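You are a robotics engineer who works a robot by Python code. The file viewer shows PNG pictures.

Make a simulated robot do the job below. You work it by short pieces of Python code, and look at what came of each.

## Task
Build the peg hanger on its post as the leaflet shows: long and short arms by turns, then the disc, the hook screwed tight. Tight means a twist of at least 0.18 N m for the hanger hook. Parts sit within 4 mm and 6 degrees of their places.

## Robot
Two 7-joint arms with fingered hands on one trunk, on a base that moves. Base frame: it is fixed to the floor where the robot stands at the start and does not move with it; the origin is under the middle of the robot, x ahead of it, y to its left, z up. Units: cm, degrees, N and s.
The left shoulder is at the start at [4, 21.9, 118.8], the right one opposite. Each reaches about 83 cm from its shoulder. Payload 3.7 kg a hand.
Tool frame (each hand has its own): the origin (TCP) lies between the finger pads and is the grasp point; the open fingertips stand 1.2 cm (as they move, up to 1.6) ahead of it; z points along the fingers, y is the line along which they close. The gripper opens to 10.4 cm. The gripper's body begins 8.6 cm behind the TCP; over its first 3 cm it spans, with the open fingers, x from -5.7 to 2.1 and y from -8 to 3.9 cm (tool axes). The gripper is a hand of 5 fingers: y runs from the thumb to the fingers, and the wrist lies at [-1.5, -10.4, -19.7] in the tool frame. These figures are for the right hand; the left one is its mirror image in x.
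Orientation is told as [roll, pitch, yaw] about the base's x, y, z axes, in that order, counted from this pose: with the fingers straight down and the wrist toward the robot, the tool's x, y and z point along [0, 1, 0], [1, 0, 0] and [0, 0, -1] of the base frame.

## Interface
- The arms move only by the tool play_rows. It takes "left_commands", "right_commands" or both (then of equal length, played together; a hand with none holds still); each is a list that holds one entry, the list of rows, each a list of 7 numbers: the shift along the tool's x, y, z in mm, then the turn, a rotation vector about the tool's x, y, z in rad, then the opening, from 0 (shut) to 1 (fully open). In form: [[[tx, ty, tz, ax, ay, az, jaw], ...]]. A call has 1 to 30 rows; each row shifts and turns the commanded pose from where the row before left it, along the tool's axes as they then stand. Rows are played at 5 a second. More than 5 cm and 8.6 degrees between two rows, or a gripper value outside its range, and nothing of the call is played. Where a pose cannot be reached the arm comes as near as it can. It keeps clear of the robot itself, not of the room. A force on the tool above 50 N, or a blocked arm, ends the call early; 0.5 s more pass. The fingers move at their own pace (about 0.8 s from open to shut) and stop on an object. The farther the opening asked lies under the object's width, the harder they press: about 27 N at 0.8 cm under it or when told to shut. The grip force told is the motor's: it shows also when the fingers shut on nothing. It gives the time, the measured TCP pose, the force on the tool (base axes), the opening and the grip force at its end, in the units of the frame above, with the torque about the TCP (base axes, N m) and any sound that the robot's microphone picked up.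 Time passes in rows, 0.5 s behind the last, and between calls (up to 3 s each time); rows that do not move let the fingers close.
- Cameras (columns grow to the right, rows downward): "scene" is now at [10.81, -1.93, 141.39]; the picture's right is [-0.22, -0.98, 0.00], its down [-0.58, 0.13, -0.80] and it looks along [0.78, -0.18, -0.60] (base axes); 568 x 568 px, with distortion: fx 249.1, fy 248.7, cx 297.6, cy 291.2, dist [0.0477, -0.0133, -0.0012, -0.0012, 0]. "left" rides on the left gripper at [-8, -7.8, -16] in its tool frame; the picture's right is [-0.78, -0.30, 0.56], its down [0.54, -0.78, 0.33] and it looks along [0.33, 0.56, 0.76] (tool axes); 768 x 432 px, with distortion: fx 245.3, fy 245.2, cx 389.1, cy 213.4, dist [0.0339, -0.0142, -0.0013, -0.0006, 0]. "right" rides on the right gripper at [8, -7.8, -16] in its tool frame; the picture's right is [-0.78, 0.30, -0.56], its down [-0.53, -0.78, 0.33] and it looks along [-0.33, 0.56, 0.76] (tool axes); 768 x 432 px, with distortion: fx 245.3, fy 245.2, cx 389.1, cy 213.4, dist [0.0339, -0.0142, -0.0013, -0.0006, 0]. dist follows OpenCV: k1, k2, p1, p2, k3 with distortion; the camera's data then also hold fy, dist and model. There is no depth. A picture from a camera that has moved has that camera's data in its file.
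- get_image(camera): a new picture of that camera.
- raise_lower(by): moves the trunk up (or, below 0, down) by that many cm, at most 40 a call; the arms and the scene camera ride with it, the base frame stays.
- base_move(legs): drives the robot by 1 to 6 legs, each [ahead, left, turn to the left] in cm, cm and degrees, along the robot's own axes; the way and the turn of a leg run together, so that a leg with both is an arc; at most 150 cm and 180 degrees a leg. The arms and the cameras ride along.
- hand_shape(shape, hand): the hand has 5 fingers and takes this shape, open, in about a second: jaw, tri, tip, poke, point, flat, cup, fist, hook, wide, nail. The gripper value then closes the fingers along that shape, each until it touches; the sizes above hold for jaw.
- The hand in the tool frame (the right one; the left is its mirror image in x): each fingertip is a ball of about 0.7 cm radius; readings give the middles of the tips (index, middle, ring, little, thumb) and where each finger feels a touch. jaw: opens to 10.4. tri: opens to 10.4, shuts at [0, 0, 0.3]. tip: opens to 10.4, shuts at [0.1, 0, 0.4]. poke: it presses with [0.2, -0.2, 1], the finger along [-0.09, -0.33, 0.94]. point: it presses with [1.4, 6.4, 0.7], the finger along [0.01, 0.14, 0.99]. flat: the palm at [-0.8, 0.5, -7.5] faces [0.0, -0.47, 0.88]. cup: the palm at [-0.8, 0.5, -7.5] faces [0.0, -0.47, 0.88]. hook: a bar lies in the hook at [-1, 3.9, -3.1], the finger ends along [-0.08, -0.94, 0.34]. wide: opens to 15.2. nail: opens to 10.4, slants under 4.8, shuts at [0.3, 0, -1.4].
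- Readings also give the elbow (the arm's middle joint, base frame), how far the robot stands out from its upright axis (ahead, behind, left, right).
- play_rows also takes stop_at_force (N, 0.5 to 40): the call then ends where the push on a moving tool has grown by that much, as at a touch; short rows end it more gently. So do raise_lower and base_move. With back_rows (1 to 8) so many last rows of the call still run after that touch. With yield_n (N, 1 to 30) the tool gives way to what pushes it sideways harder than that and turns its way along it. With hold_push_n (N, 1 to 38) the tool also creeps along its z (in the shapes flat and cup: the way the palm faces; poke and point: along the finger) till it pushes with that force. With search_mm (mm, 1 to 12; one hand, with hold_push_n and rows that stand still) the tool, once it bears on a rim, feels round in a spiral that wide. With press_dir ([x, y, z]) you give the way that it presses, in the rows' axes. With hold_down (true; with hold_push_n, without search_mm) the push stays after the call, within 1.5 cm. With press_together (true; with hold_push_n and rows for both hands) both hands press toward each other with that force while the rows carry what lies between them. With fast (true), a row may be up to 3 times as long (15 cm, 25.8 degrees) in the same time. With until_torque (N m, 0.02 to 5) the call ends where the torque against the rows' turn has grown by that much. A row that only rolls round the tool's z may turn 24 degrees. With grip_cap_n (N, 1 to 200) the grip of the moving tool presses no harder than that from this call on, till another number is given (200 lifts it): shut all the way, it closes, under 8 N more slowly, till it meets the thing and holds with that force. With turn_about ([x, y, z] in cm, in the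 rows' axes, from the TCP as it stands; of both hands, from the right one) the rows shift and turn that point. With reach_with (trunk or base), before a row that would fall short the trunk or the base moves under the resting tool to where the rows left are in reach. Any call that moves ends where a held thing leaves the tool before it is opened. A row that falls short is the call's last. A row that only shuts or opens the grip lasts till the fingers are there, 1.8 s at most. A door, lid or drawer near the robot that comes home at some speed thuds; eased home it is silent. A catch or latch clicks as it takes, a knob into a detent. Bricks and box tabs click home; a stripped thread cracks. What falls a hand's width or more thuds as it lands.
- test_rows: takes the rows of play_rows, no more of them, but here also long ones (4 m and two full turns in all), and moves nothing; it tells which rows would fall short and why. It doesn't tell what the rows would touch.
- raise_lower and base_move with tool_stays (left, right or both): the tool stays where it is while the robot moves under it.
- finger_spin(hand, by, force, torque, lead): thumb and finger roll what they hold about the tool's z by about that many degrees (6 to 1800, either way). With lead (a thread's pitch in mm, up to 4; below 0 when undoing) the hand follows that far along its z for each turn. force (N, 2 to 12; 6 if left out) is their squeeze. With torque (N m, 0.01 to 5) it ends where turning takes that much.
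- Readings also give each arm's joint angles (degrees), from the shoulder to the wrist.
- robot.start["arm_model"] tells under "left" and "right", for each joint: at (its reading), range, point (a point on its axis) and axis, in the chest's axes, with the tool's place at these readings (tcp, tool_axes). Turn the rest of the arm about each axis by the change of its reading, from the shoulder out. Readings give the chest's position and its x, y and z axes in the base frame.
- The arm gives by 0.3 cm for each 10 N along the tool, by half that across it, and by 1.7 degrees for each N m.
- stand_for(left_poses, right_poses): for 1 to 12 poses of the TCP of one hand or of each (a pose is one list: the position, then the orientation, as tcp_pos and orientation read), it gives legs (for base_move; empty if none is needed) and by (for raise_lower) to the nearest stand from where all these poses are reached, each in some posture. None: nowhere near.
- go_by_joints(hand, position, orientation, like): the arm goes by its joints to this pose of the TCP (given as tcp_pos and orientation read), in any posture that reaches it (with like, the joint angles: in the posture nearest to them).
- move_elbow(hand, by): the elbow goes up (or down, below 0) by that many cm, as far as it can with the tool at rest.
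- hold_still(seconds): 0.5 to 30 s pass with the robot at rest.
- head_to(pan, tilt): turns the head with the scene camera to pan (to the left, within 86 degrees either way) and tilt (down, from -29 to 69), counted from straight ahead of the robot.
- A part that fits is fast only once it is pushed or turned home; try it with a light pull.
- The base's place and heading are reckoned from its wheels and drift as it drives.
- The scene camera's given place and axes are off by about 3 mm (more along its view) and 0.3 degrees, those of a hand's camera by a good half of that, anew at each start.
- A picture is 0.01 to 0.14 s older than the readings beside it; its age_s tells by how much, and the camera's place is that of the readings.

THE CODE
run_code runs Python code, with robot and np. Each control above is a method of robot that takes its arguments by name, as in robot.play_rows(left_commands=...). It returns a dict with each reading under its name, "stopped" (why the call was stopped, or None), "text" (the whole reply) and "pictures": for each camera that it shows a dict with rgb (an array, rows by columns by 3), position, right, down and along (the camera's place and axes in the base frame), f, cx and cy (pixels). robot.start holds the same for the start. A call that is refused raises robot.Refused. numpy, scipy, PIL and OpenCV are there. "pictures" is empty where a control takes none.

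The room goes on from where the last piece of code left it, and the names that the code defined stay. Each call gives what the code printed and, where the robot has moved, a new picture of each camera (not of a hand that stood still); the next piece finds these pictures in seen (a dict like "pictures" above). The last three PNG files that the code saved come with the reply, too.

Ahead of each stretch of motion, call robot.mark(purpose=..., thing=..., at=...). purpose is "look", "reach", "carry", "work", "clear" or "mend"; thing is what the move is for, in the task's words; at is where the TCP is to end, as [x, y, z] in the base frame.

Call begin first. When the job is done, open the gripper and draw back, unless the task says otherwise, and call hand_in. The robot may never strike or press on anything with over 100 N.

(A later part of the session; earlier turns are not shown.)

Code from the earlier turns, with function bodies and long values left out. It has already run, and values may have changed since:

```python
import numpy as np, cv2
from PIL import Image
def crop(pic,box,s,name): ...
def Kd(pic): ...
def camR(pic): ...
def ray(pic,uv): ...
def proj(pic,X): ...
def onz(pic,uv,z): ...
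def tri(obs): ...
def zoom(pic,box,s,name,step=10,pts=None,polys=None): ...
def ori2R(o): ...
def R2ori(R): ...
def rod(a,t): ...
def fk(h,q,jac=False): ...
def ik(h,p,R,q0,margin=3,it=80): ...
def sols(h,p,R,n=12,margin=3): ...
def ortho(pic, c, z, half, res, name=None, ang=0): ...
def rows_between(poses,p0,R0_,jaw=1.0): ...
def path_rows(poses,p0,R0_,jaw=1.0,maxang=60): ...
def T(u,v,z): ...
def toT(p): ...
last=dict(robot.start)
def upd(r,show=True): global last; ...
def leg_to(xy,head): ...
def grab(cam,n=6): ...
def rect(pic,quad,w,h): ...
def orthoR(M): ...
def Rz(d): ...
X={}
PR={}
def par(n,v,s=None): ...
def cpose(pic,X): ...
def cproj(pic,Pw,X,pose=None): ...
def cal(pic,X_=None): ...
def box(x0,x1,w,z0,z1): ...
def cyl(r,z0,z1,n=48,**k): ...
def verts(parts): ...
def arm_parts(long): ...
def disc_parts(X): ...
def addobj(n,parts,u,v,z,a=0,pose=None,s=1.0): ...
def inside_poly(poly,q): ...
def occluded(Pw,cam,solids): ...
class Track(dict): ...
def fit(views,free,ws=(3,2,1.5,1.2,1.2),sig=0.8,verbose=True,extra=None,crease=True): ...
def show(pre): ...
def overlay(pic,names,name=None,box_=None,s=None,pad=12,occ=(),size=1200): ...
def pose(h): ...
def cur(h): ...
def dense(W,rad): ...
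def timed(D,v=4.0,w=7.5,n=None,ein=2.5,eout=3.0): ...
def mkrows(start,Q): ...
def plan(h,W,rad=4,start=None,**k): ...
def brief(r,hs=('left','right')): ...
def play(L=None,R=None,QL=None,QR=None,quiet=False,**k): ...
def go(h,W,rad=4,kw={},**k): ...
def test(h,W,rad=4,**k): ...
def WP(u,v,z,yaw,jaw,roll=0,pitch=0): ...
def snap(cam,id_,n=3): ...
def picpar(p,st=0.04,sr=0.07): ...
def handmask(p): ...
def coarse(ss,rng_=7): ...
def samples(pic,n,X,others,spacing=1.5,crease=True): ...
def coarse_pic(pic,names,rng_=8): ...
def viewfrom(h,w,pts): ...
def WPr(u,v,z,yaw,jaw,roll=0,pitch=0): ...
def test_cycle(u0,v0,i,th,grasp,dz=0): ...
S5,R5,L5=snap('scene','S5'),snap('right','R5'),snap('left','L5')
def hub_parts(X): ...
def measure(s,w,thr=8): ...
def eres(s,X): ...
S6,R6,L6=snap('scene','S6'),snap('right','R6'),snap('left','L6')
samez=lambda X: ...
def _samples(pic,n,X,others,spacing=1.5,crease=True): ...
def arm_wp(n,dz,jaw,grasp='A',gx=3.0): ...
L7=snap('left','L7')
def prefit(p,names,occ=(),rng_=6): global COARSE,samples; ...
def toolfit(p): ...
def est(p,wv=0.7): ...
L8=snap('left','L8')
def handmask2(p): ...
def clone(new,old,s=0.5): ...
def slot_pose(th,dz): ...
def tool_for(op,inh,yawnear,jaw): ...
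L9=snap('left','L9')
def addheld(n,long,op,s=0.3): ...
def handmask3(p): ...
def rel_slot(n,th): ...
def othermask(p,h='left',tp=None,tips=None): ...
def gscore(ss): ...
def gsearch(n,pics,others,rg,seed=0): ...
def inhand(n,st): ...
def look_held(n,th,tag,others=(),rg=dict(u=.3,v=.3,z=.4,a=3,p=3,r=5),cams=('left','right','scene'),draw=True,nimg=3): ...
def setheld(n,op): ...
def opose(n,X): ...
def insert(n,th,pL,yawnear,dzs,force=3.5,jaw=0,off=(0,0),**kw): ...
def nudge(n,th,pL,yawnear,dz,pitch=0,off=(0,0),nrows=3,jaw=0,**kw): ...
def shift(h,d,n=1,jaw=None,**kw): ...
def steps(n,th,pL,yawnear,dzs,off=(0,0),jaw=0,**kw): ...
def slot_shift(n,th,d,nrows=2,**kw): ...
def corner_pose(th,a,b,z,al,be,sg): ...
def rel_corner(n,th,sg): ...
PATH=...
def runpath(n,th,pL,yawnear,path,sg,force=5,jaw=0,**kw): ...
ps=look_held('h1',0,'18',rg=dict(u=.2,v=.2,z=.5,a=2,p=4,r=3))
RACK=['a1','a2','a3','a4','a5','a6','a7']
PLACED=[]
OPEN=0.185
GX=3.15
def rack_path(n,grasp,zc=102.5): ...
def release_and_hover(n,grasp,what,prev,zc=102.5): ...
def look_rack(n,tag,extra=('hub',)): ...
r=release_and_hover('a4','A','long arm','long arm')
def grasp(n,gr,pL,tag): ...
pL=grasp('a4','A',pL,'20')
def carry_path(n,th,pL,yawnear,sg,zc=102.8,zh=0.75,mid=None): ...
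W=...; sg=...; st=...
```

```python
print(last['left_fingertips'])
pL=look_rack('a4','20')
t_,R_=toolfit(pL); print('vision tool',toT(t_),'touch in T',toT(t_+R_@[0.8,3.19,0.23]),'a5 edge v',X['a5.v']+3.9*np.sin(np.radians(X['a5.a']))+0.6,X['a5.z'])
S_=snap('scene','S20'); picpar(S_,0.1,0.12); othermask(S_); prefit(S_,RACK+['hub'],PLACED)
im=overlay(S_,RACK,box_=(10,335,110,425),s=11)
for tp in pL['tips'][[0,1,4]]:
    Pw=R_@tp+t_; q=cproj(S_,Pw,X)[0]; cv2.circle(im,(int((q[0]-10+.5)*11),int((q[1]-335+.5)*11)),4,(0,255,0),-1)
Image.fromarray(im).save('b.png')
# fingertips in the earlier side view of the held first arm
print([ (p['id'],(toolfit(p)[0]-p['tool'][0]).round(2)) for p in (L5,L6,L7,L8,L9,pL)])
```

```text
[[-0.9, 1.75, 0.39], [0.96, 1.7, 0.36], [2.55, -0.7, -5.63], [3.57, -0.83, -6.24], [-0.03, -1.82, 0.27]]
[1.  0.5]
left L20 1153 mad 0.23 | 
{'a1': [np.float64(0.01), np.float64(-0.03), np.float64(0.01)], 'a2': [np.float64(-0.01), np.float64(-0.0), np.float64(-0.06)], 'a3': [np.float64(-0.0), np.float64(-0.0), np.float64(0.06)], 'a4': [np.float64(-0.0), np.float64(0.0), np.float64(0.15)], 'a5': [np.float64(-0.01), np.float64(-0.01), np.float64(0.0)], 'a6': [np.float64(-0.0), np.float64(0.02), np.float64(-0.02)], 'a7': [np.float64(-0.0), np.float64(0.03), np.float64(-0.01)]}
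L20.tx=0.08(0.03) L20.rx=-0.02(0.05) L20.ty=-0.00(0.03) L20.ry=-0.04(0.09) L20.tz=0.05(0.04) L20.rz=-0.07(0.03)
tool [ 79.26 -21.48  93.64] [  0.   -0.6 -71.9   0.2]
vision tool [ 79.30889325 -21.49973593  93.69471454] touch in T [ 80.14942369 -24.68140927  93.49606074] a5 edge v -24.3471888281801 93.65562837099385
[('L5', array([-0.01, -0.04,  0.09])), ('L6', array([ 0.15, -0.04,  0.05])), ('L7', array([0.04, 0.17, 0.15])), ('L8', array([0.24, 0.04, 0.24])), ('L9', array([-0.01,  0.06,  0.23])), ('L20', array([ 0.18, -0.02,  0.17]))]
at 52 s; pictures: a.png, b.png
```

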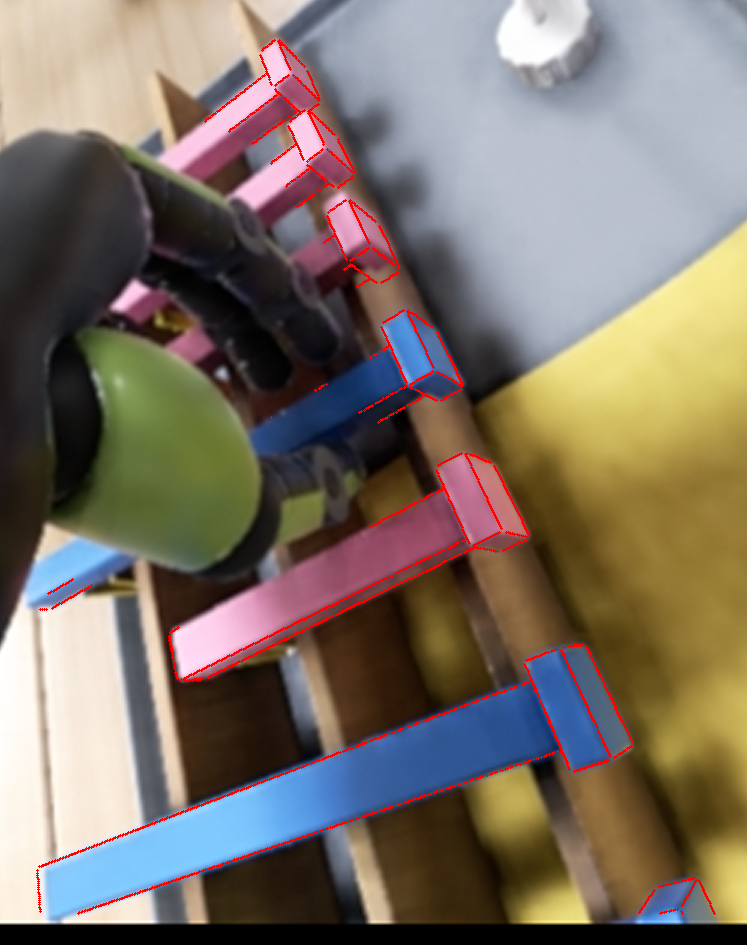

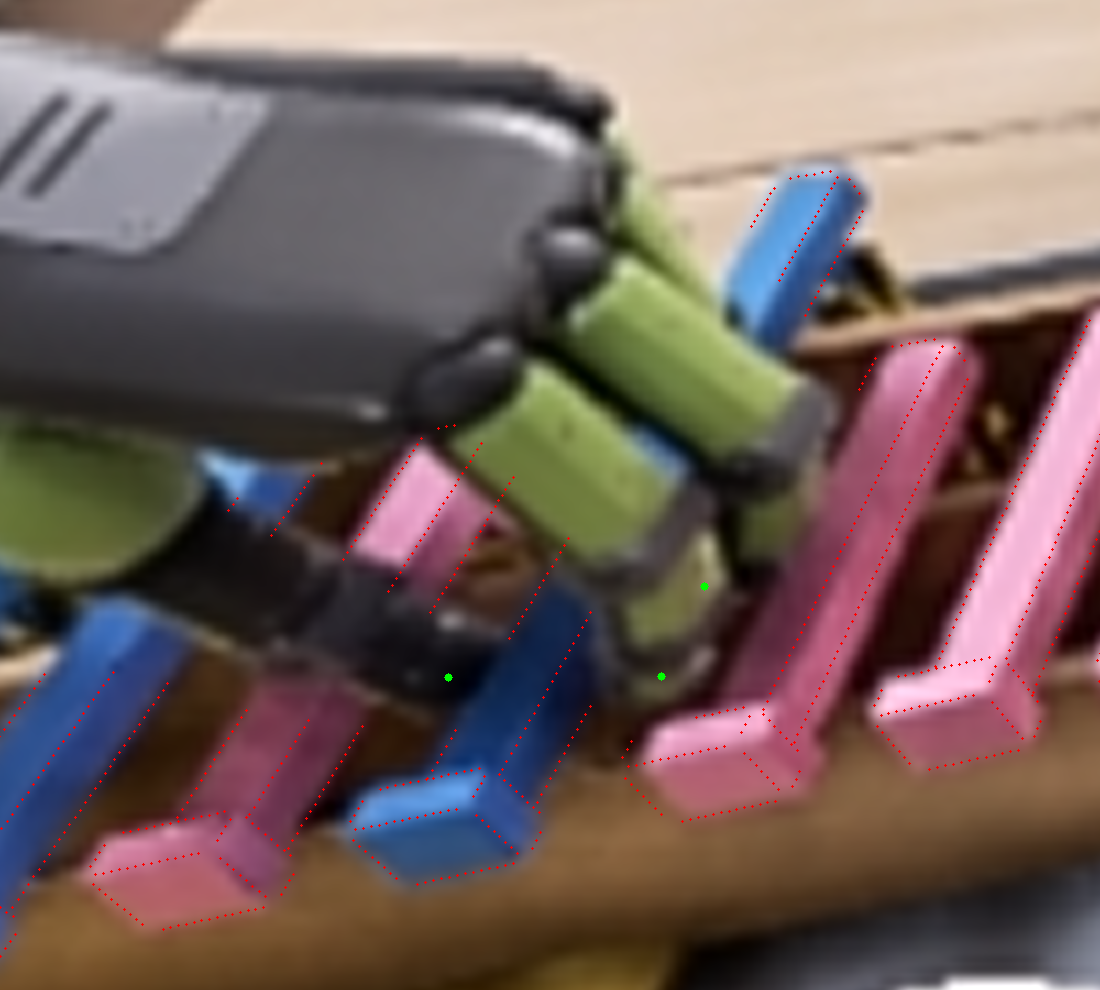

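```python
NARROW=0.13; GZ=-0.38
def after_grasp(n,tag):
    p=snap('left','L'+tag); picpar(p,0.1,0.12); handmask3(p); rest=[m for m in RACK if m!=n]
    print(prefit(p,rest+['hub'],PLACED+[n]))
    for k,s in (('u',0.3),('v',0.3),('a',3)): PR[f'{n}.{k}']=(X[f'{n}.{k}'],s)
    print(gsearch(n,[p],RACK,dict(u=.2,v=.35,a=3)))
    fit([(p,[n],rest)],lambda k:k[:2]==n and k[2:] in('.u','.v','.a'),ws=(1.5,1.2))
    st=est(p); inh=inhand(n,st); print('tool',toT(st[:3]).round(2),'in hand',inh[0].round(2),'yaw',np.degrees(np.arctan2(inh[1][1,0],inh[1][0,0])).round(1))
    overlay(p,RACK,'a.png',occ=PLACED,size=1000); return p
def grasp(n,gr,pL,tag,seq=((1.65,OPEN),(1.05,OPEN),(0.5,NARROW),(0.05,NARROW),(-0.25,NARROW),(GZ,NARROW))):
    st=est(pL,0.9); Q=np.array([arm_wp(n,dz,j,gr,GX) for dz,j in seq])
    r=play(L=mkrows(st,Q),QL=Q,stop_at_force=5)
    if r['stopped']: return None
    r=play(L=[[0,0,0,0,0,0,0.0]],grip_cap_n=20)
    return after_grasp(n,tag)
def carry_path(n,th,pL,yawnear,sg,zc=102.8,zh=0.75,mid=None):
    st=est(pL); inh=inhand(n,st); tg=tool_for(corner_pose(th,0.2,0.2,zh,15,10,sg),inh,yawnear,0)
    w0=st.copy(); w0[2]=zc; w1=tg.copy(); w1[2]=max(zc,tg[2]+2.5); w1[3:6]=tg[3:6]
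    return st,[w0]+(mid or [])+[w1,tg],inh
pL=grasp('a4','A',pL,'21',seq=((0.0,NARROW),(-0.2,NARROW),(GZ,NARROW)))
if pL:
  for sg in (1,-1):
    st,W,INH=carry_path('a4',90,pL,0,sg); test('left',W+[tool_for(slot_pose(90,-1.9),INH,0,0)],[2.5,2.5,0.1],start=st)
```

```text
t 52.7 stopped: None
left T [ 79.01 -21.09  93.4 ] ori [-0.2, 0.6, -71.8] F [0.6, 0.6, 5.0] M [-0.09, -0.06, 0.0] w 1.39 g 3.6 q [66.8, 56.2, -59.3, 62.2, 110.0, -91.1, -85.3]
  > left_touch: [[-0.86, 0.69, 0.3], [0.87, 0.6, 0.33], -, -, [0.05, -0.5, 0.14]]
  > left joints allow a turn about the tool's z of: [90.0, -240.0]
t 53.6 stopped: None
left T [ 78.79 -20.98  93.23] ori [-0.2, 0.7, -71.8] F [0.6, 0.4, 4.0] M [-0.01, -0.02, 0.0] w 1.27 g 20.2 q [66.7, 56.2, -59.3, 62.2, 109.9, -91.1, -85.4]
  > left_mean force: [-0.32, 0.64, 4.61]
  > left_touch: [[-0.85, 0.69, 0.3], [0.95, 0.73, 0.34], -, -, [0.06, -0.53, 0.13]]
  > right_mean force: [0.04, -0.14, -0.12]
  > left joints allow a turn about the tool's z of: [90.0, -240.0]
[ 3.  -2.5]
(547, 795)
left L21 157 mad 0.30 | 
tool [ 79.02 -21.1   93.37] in hand [-3.02  0.29 -0.27] yaw -2.3
20 rows: every row is in reach
20 rows: every row is in reach
at 54 s; pictures: scene, left, a.png
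```

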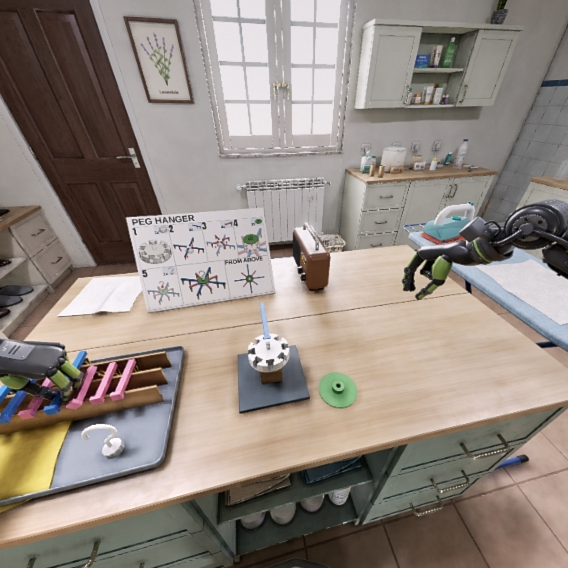

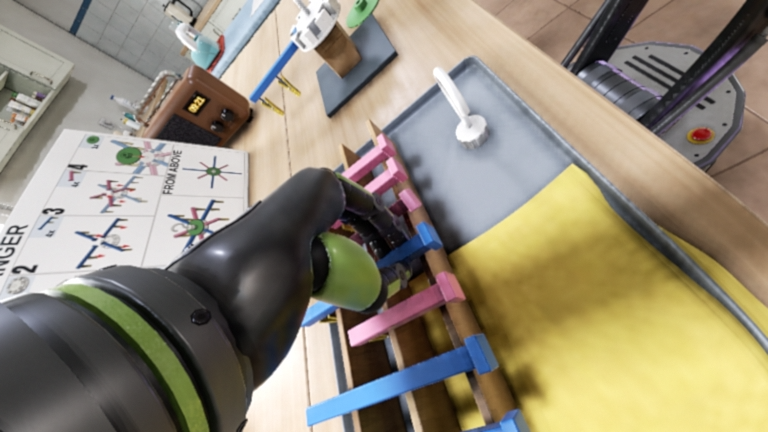

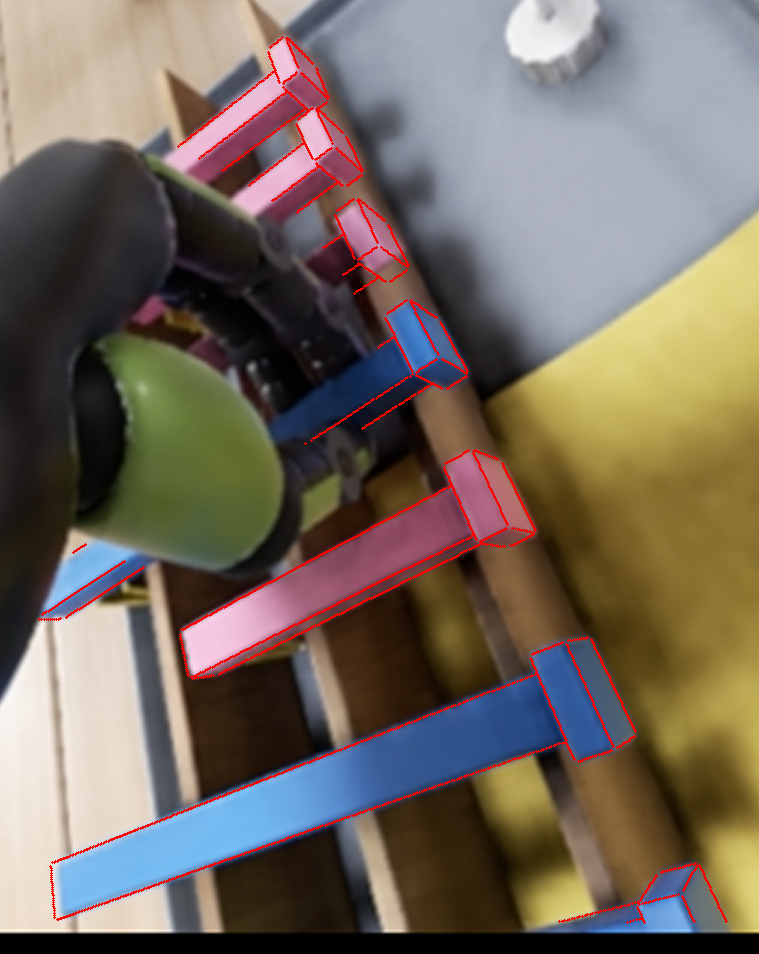

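```python
def carry(n,hn,long,th,pL,yawnear,sg,tag,what,**k):
    st,W,inh=carry_path(n,th,pL,yawnear,sg,**k)
    robot.mark(purpose='carry',thing=what,at=tool_for(slot_pose(th,-1.8),inh,yawnear,0)[:3].round(1).tolist())
    r=go('left',W,rad=2.5,start=st,v=3.5)
    RACK.remove(n)
    if r['stopped']: return None
    op=corner_pose(th,0.2,0.2,k.get('zh',0.75),15,10,sg); addheld(hn,long,op); X[hn+'.a']=th; setheld(hn,op); par(hn+'.p',X[hn+'.p'],5);par(hn+'.r',X[hn+'.r'],5)
    ps=look_held(hn,th,tag,others=PLACED,rg=dict(u=.5,v=.5,z=.5,a=5,p=4,r=5)); rel_corner(hn,th,sg); print('in hand',inhand(hn,est(ps[0]))[0].round(2)); return ps
# the seated first arm, as it lies now
setheld('h1',slot_pose(0,-1.75)); X['h1.p']=2.5
Rr_=snap('right','R21'); picpar(Rr_,0.1,0.12); prefit(Rr_,['hub'],['h1']); print(gsearch('h1',[Rr_,S_],['hub','h1'],dict(u=.1,v=.1,z=.15,a=3,p=3)))
fit([(p,['hub','h1']) for p in (Rr_,S_)],lambda k:k.startswith('h1.'),ws=(1.5,1.2)); rel_slot('h1',0)
sg=1
ps=carry('a4','h2',1,90,pL,0,sg,'22','long arm')
```

```text
(1601, 1656)
right R21 754 mad 0.14 | scene S20 308 mad 0.21 | 
h1: head bottom radial -0.075 side 0.064 above -1.796; yaw -1.48 pitch 1.66 roll 0.48
t 58.4 stopped: None
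left T [ 78.01 -56.68  99.2 ] ori [15.2, -8.5, 11.6] F [0.1, -0.8, -0.9] M [-0.03, -0.02, 0.03] w 1.11 g 20.3 q [76.1, 16.3, -78.5, 110.1, 30.7, -106.6, 69.1]
  > left_touch: [[-0.86, 0.74, 0.31], [0.99, 0.71, 0.3], -, -, [-0.08, -0.5, 0.12]]
  > left joints allow a turn about the tool's z of: [220.0, -110.0]
(1185, 1481) (1478, 1491)
left L22 847 mad 0.19 | right R22 585 mad 0.18 | scene S22 184 mad 0.17 | 
h2: head bottom radial 0.397 side -0.162 above 0.879; yaw 1.00 pitch -14.89 roll -6.73
corner a,b,z [0.483 0.232 0.656]
in hand [-3.08  0.32 -0.22]
at 58 s; pictures: scene, left, a.png, b.png, c.png
```

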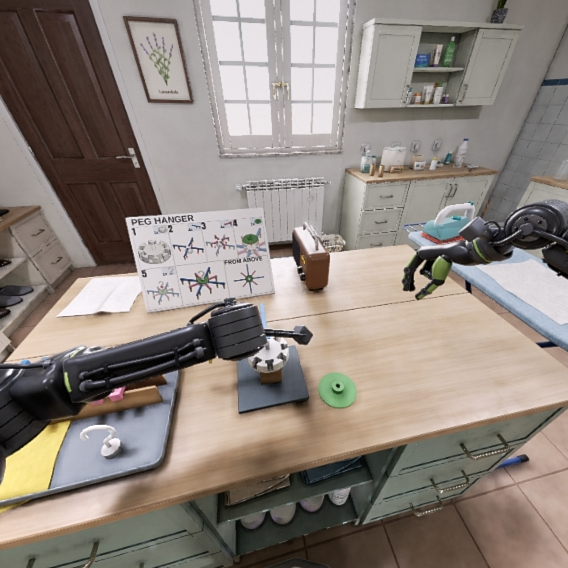

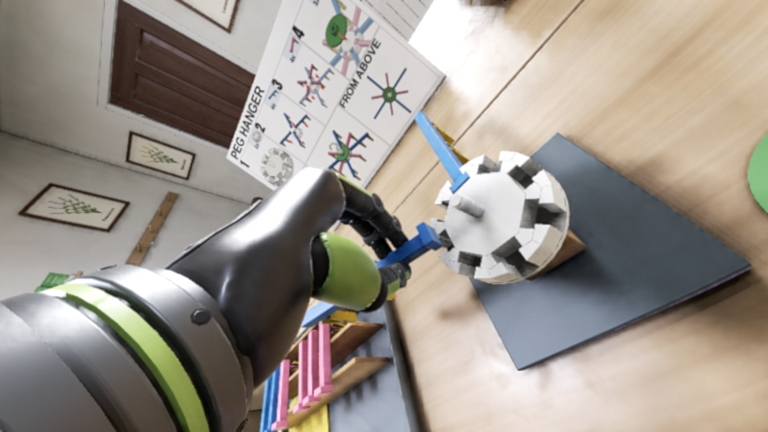

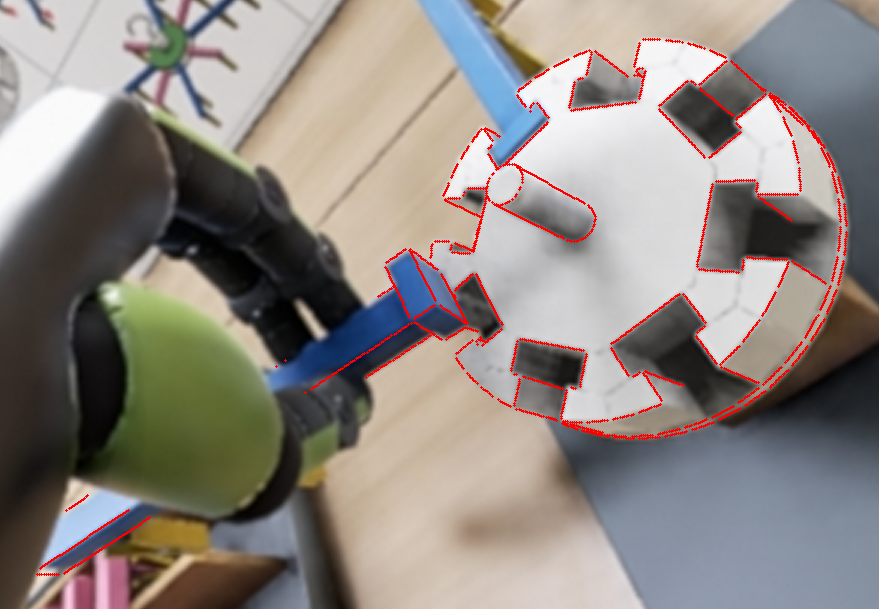

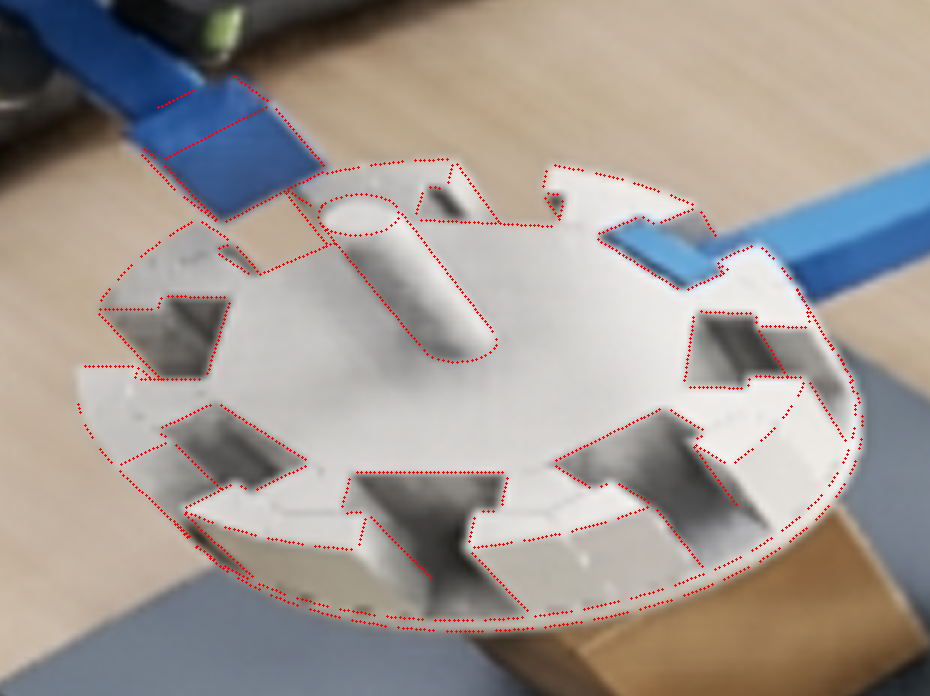

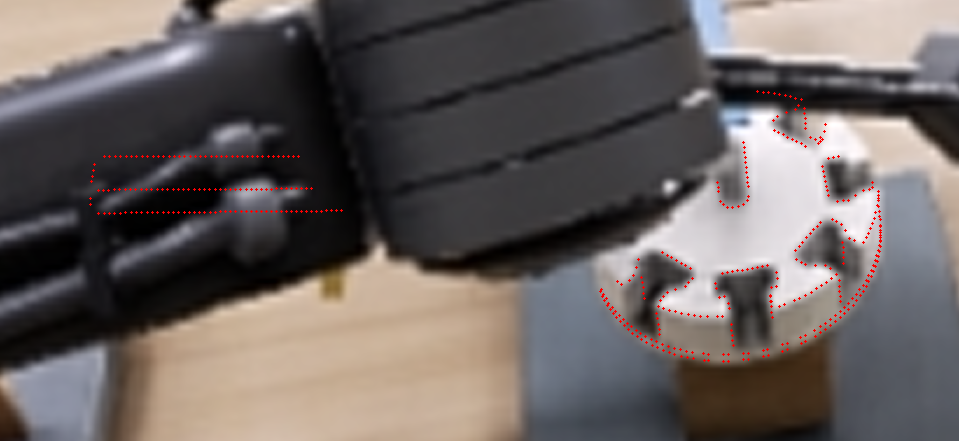

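```python
_om=othermask
def othermask(p,h='left',tp=None,tips=None):
    _om(p,h,tp,tips); t_,R_=tp or p['tools'][h]; m=p['mask'].astype(np.uint8); c,Rc=cpose(p,X); sx=1 if h=='left' else -1
    wr=R_@np.array([1.5*sx,-10.4,-19.7])+t_; el=np.array(last[h+'_elbow'])
    for k in np.linspace(0,1,14):
        Pw=wr+(el-wr)*k; rr=6; ang=np.linspace(0,2*np.pi,14); d=(Pw-c)/np.linalg.norm(Pw-c); e1=np.cross(d,[0,0.01,1]); e1/=np.linalg.norm(e1); e2=np.cross(d,e1)
        Pc=Pw+rr*(np.outer(np.cos(ang),e1)+np.outer(np.sin(ang),e2)); Xc=(Pc-c)@Rc
        if (Xc[:,2]>3).all() and ((Xc[:,0]**2+Xc[:,1]**2)/Xc[:,2]**2<4).all(): cv2.fillPoly(m,[cproj(p,Pc,X).round().astype(np.int32)],1)
    p['mask']=m>0
def refit(n,th,ps,sg=None,rg=dict(u=.15,v=.15,z=.2,a=2,p=2,r=5),seeds=(0,1)):
    for sd in seeds: print(gsearch(n,ps,['hub',n]+PLACED,rg,sd),end=' '); rel_slot(n,th)
    ids=[p['id'] for p in ps]
    fit([(p,['hub',n],PLACED) for p in ps],lambda k:k.split('.')[0] in [n]+ids,ws=(1.5,1.2,1.2)); rel_slot(n,th); show(n)
    if sg: rel_corner(n,th,sg)
def closeup(ps,n,half=32):
    ims=[]
    for p in ps:
        q=cproj(p,opose(n,X)[0],X)[0].astype(int); hh=half if p['cam']!='scene' else half//2
        ims.append(overlay(p,['hub',n],box_=(q[0]-hh,q[1]-hh,q[0]+hh,q[1]+hh),s=640//(2*hh),occ=PLACED))
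    Image.fromarray(np.hstack(ims)).save('a.png')
m=ps[1]['mask'].astype(np.uint8); ps[1]['mask']=cv2.erode(m,np.ones((5,5),np.uint8))>0
refit('h2',90,ps[:2],sg); closeup(ps[:2],'h2')
```

```text
(1253, 1269) h2: head bottom radial 0.367 side -0.166 above 0.864; yaw -0.12 pitch -13.08 roll -5.90
(1257, 1258) h2: head bottom radial 0.371 side -0.175 above 0.866; yaw -0.11 pitch -13.13 roll -6.25
left L22 846 mad 0.19 | right R22 590 mad 0.19 | 
h2: head bottom radial 0.355 side -0.144 above 0.893; yaw 0.16 pitch -13.60 roll -5.75
h2.u=78.19(0.03) h2.v=-59.76(0.03) h2.z=98.79(0.03) h2.a=89.16(0.22) h2.p=-13.60(0.32) h2.r=-5.75(0.85)
corner a,b,z [0.446 0.207 0.693]
at 58 s; pictures: a.png
```

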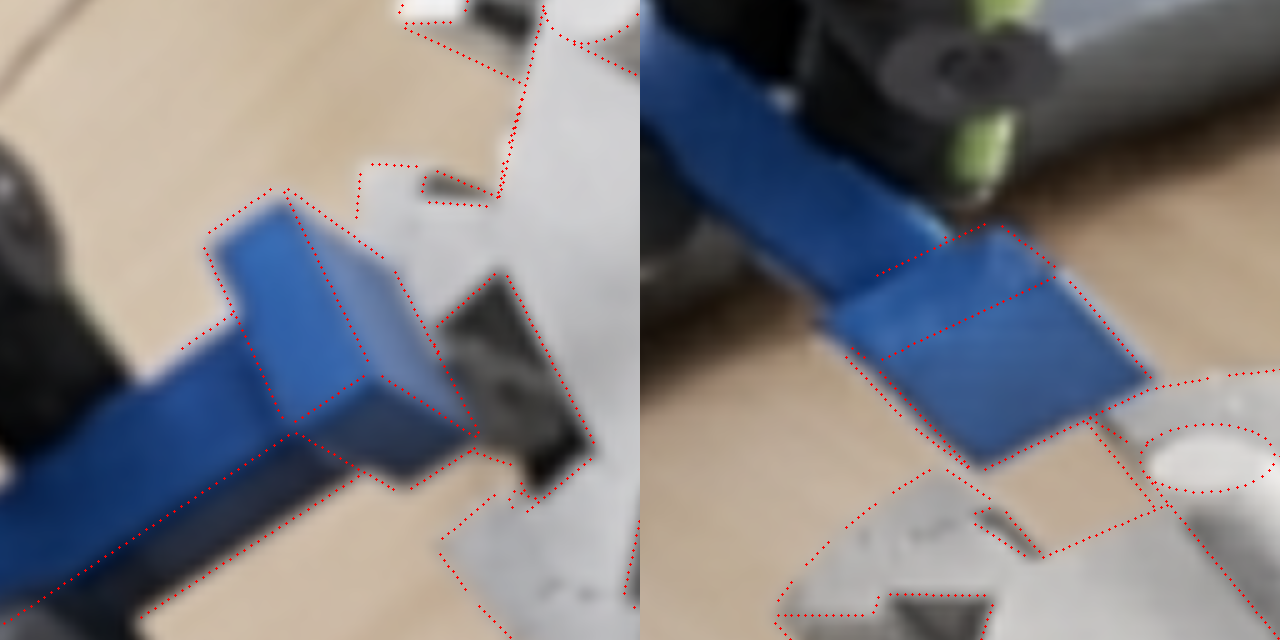

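```python
FULL=[(0.2,0.2,0.42,15,10)]+PATH+[(0.055,0.055,z,0,0) for z in (-1.15,-1.45,-1.7,-1.88,-2.0)]
def put(hn,th,ps,yawnear,sg,tag,what,path=None,cams=('left','right','scene')):
    robot.mark(purpose='work',thing=what,at=tool_for(slot_pose(th,-1.8),inhand(hn,est(ps[0])),yawnear,0)[:3].round(1).tolist())
    r=runpath(hn,th,ps[0],yawnear,path or FULL,sg)
    if not r['stopped']: setheld(hn,slot_pose(th,-1.75)); X[hn+'.p']=1.5; par(hn+'.p',1.5,3);par(hn+'.r',0,2)
    ps=look_held(hn,th,tag,others=PLACED,rg=dict(u=.2,v=.2,z=.6,a=3,p=4,r=3) if not r['stopped'] else dict(u=.4,v=.4,z=.6,a=5,p=6,r=6),cams=cams,draw=False); closeup(ps,hn); return ps
ps=put('h2',90,ps,0,sg,'23','long arm',cams=('left','right'))
```

```text
t 60.5 stopped: stopped in row 8 (left hand): the force on the tool changed by as much as was asked; the commanded pose now lies on the row's line, as far along as the tool got
left T [ 77.79 -57.26  98.44] ori [17.0, -12.5, 10.5] F [-0.4, 2.4, 1.4] M [-0.05, -0.01, 0.04] w 1.08 g 19.9 q [75.7, 15.2, -82.5, 111.4, 25.6, -106.9, 71.5]
  > left_touch: [[-0.7, 0.68, 0.32], [1.0, 0.74, 0.36], -, -, [0.09, -0.54, 0.2]]
  > left joints allow a turn about the tool's z of: [230.0, -100.0]
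  > stopped in row 8 (left hand): the force on the tool changed by as much as was asked; the commanded pose now lies on the row's line, as far along as the tool got
predicted h2: head bottom radial -0.181 side 0.077 above -0.027; yaw 0.20 pitch -15.07 roll -9.95
(876, 1282) (1191, 1196)
left L23 807 mad 0.18 | right R23 572 mad 0.15 | 
h2: head bottom radial -0.124 side 0.084 above 0.145; yaw -1.94 pitch -13.96 roll -9.73
at 60 s; pictures: scene, left, a.png
```

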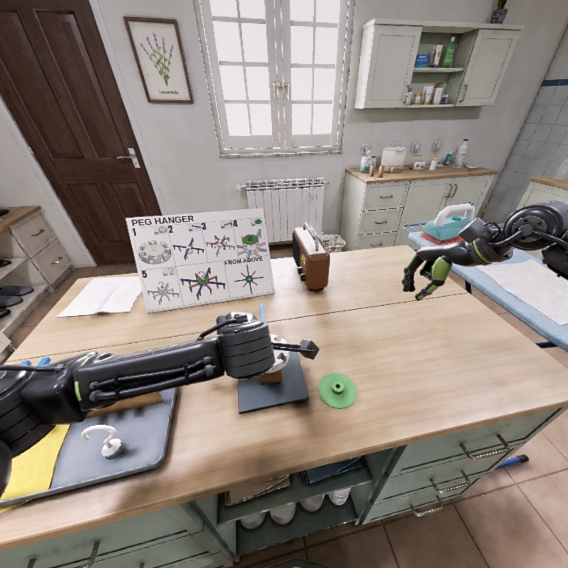

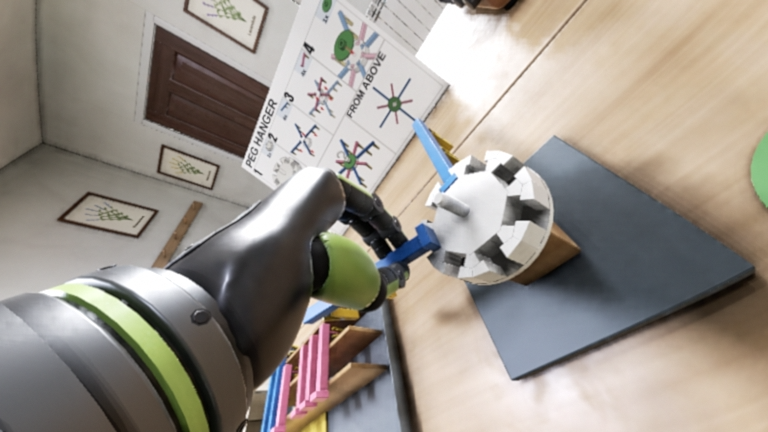

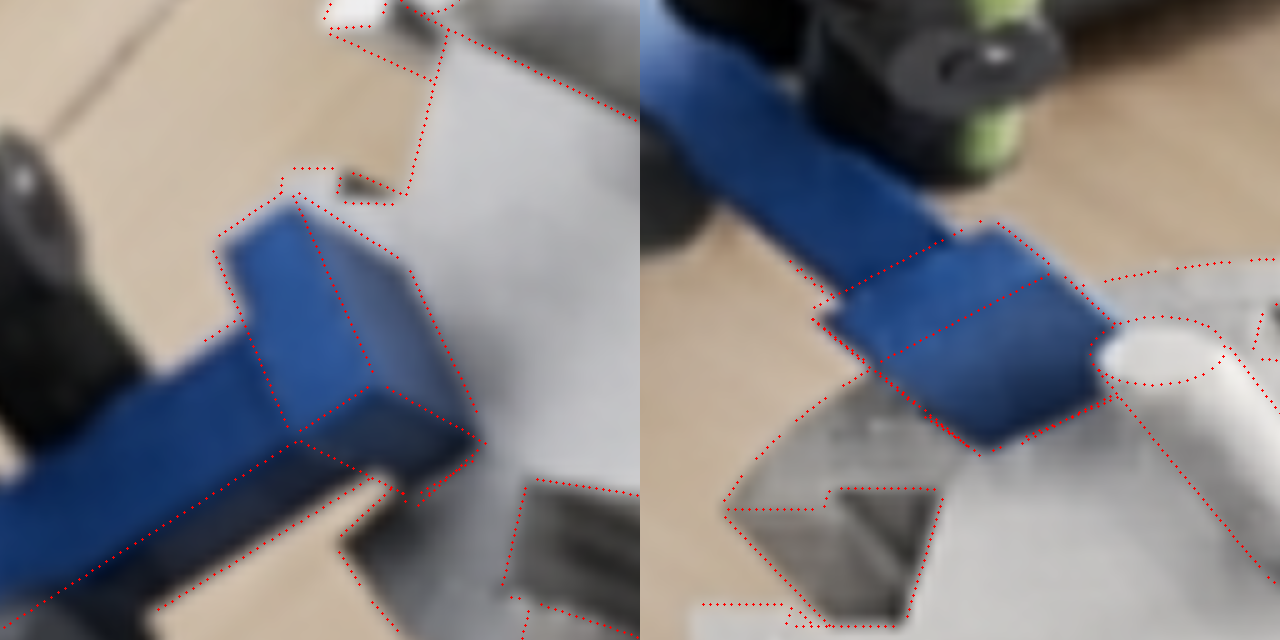

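```python
par('h2.p',X['h2.p'],5);par('h2.r',X['h2.r'],5)
refit('h2',90,ps,sg); closeup(ps,'h2'); print(inhand('h2',est(ps[0]))[0]); show(['L23','R23'])
zoom(ps[0],(400,210,464,274),14,'b.png',step=0)
```

```text
(1227, 1234) h2: head bottom radial -0.115 side 0.038 above 0.115; yaw -2.07 pitch -13.81 roll -10.80
(1200, 1201) h2: head bottom radial -0.113 side 0.045 above 0.111; yaw -2.13 pitch -13.86 roll -11.42
left L23 807 mad 0.18 | right R23 572 mad 0.15 | 
h2: head bottom radial -0.125 side 0.084 above 0.145; yaw -1.95 pitch -13.95 roll -9.72
h2.u=77.87(0.02) h2.v=-60.24(0.03) h2.z=98.03(0.03) h2.a=87.04(0.23) h2.p=-13.95(0.32) h2.r=-9.72(0.77)
corner a,b,z [ 0.014 -0.022 -0.117]
[-2.99154712  0.22164961 -0.32277345]
L23.tx=0.12(0.02) L23.rx=-0.02(0.09) L23.ty=-0.01(0.02) L23.ry=0.01(0.08) L23.tz=0.09(0.02) L23.rz=0.00(0.06)
R23.tx=0.03(0.06) R23.rx=-0.02(0.08) R23.ty=-0.02(0.05) R23.ry=0.07(0.09) R23.tz=-0.00(0.06) R23.rz=-0.04(0.07)
at 60 s; pictures: a.png, b.png
```

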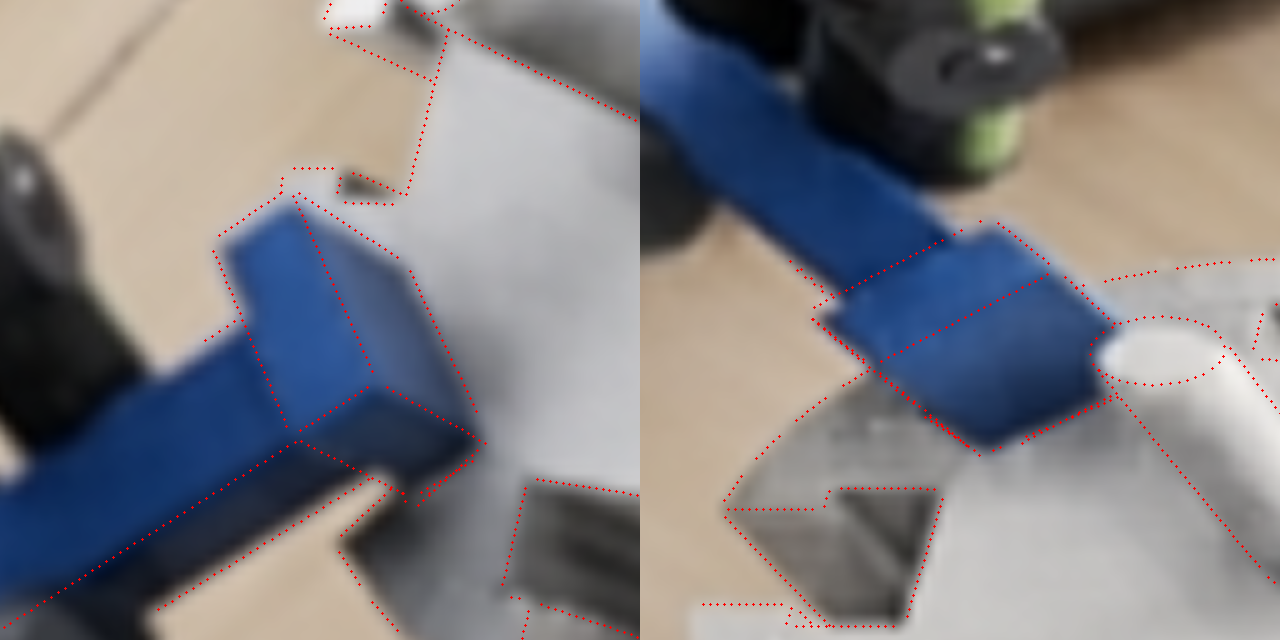

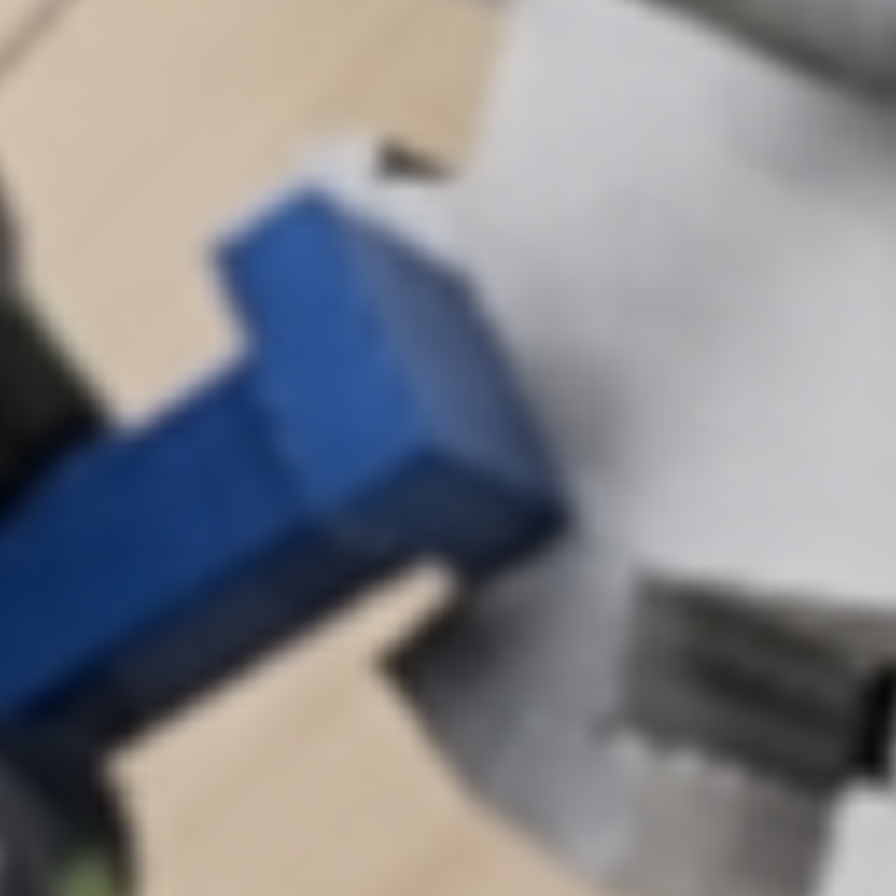

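```python
REST=[(0.09,0.0,-0.3,14,9.7),(0.13,0.0,-0.47,13,8),(0.13,0.02,-0.6,9,5),(0.11,0.04,-0.72,4,2),(0.09,0.055,-0.9,0,0)]+[(0.09,0.055,z,0,0) for z in (-1.2,-1.5,-1.72,-1.88,-2.0)]
ps=put('h2',90,ps,0,sg,'24','long arm',path=REST,cams=('left','right'))
```

```text
t 62.8 stopped: None
left T [ 77.88 -56.87  95.78] ori [2.4, -3.5, 15.8] F [-0.5, 1.8, 3.5] M [-0.02, -0.02, -0.01] w 1.07 g 20.3 q [68.6, 20.9, -73.4, 110.1, 32.7, -98.2, 73.6]
  > left_touch: [[-0.81, 0.67, 0.29], [0.88, 0.78, 0.33], -, -, [0.0, -0.59, 0.19]]
  > left joints allow a turn about the tool's z of: [220.0, -110.0]
predicted h2: head bottom radial -0.032 side 0.155 above -1.948; yaw 0.08 pitch 0.13 roll -0.20
(660, 748) (783, 784)
left L24 815 mad 0.15 | right R24 513 mad 0.14 | 
h2: head bottom radial -0.148 side 0.006 above -1.707; yaw 0.42 pitch 2.39 roll 1.72
at 63 s; pictures: scene, left, a.png
```

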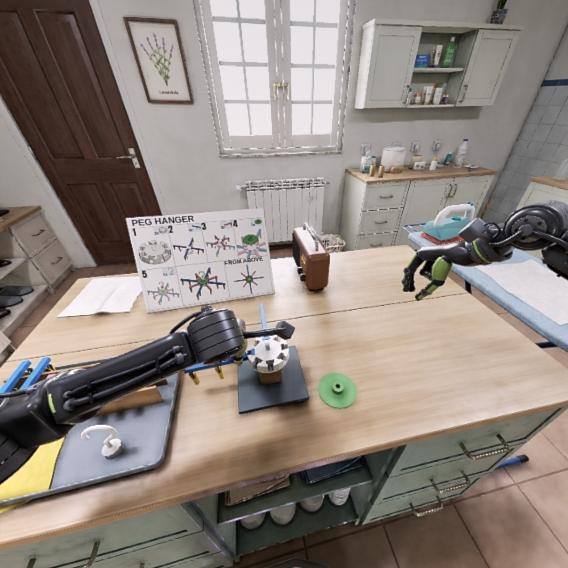

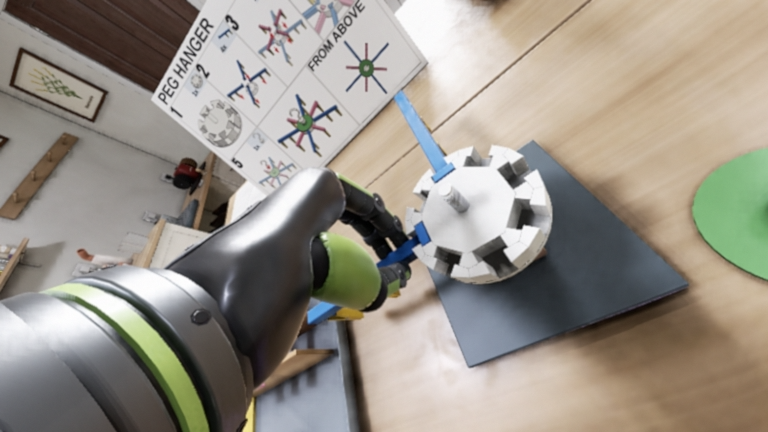

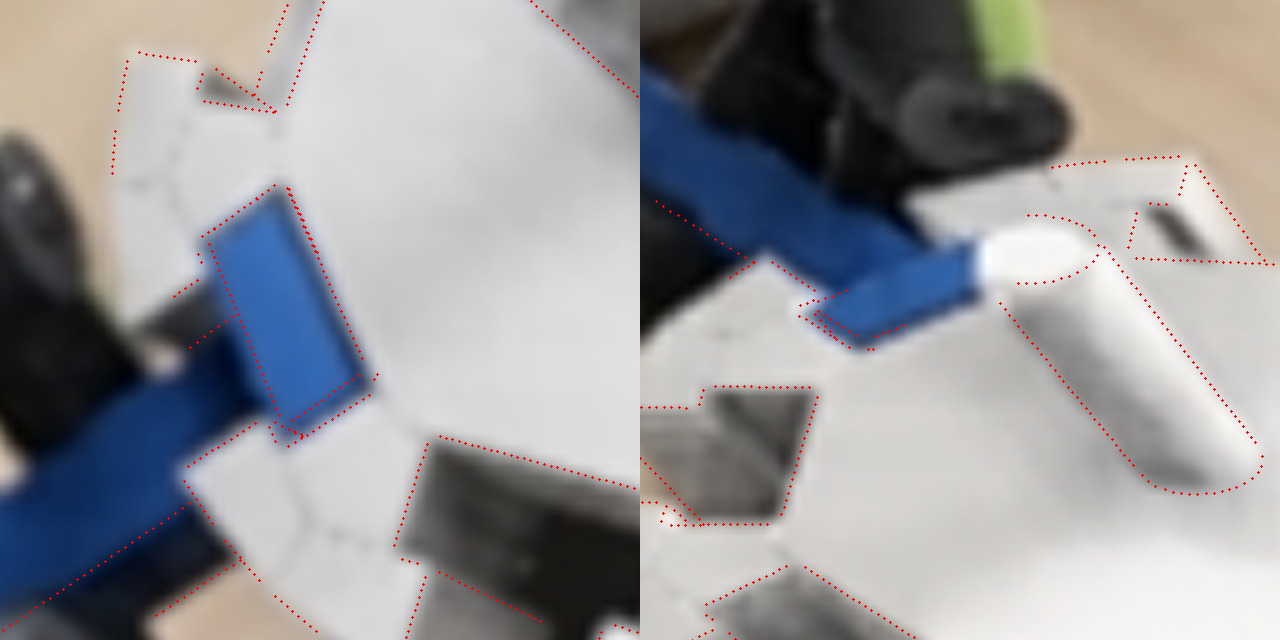

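```python
st,W=rack_path('a1','B'); test('left',W+[arm_wp('a1',-0.4,0.1,'B',GX)],[3,4,0.1],start=st)
r=release_and_hover('a1','B','long arm','long arm')
PLACED.append('h2')
def look_rack(n,tag,extra=()):
    p=snap('left','L'+tag); picpar(p,0.1,0.12); handmask(p)
    print(prefit(p,RACK+list(extra),PLACED))
    old={k:X[k] for k in X}
    for m in RACK:
        if len(_samples(p,m,X,RACK)['I'])>60: gsearch(m,[p],RACK,dict(u=.1,v=.3,a=2.5))
        for k,s in (('u',0.03),('v',0.06),('a',0.5)): PR[f'{m}.{k}']=(old[f'{m}.{k}'],s*(3 if m==n else 1))
    fit([(p,RACK+list(extra),PLACED)],lambda k:k.startswith(p['id']+'.') or (k[:2] in RACK and k[2:] in('.u','.v','.a')),ws=(1.5,1.2))
    print({m:[float(round(X[f'{m}.{k}']-old[f'{m}.{k}'],2)) for k in 'uva'] for m in RACK}); show(p['id']+'.')
    st=est(p,0.9); print('tool',toT(st[:3]).round(2),st[3:].round(1),'aim',toT(arm_wp(n,0,0,'A',GX)[:3]).round(2)); overlay(p,RACK,'a.png',occ=PLACED,size=1000); return p
pL=look_rack('a1','25')
```

```text
19 rows: every row is in reach
opened 2.04 None [0.2, 0.5, 0.3]
t 68.7 stopped: None
left T [79.25 -9.65 95.97] ori [0.2, -0.3, 107.0] F [0.6, -0.8, -0.3] M [0.03, -0.02, 0.02] w 1.69 g 0.1 q [82.7, 61.2, -84.9, 85.0, 51.9, -102.6, 110.0]
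  > left joints allow a turn about the tool's z of: [180.0, -70.0]
[-3.5 -3.5]
left L25 957 mad 0.21 | 
{'a1': [0.01, 0.04, 0.18], 'a2': [0.0, 0.03, 0.07], 'a3': [-0.02, 0.05, -0.27], 'a5': [0.0, 0.0, 0.0], 'a6': [0.0, 0.0, 0.0], 'a7': [0.0, 0.0, 0.0]}
L25.tx=0.22(0.04) L25.rx=-0.02(0.11) L25.ty=-0.20(0.05) L25.ry=-0.09(0.11) L25.tz=0.06(0.03) L25.rz=0.08(0.11)
tool [79.43 -9.74 96.1 ] [ -0.   -0.3 106.9   0.2] aim [79.2  -9.77 93.66]
at 69 s; pictures: scene, left, a.png
```

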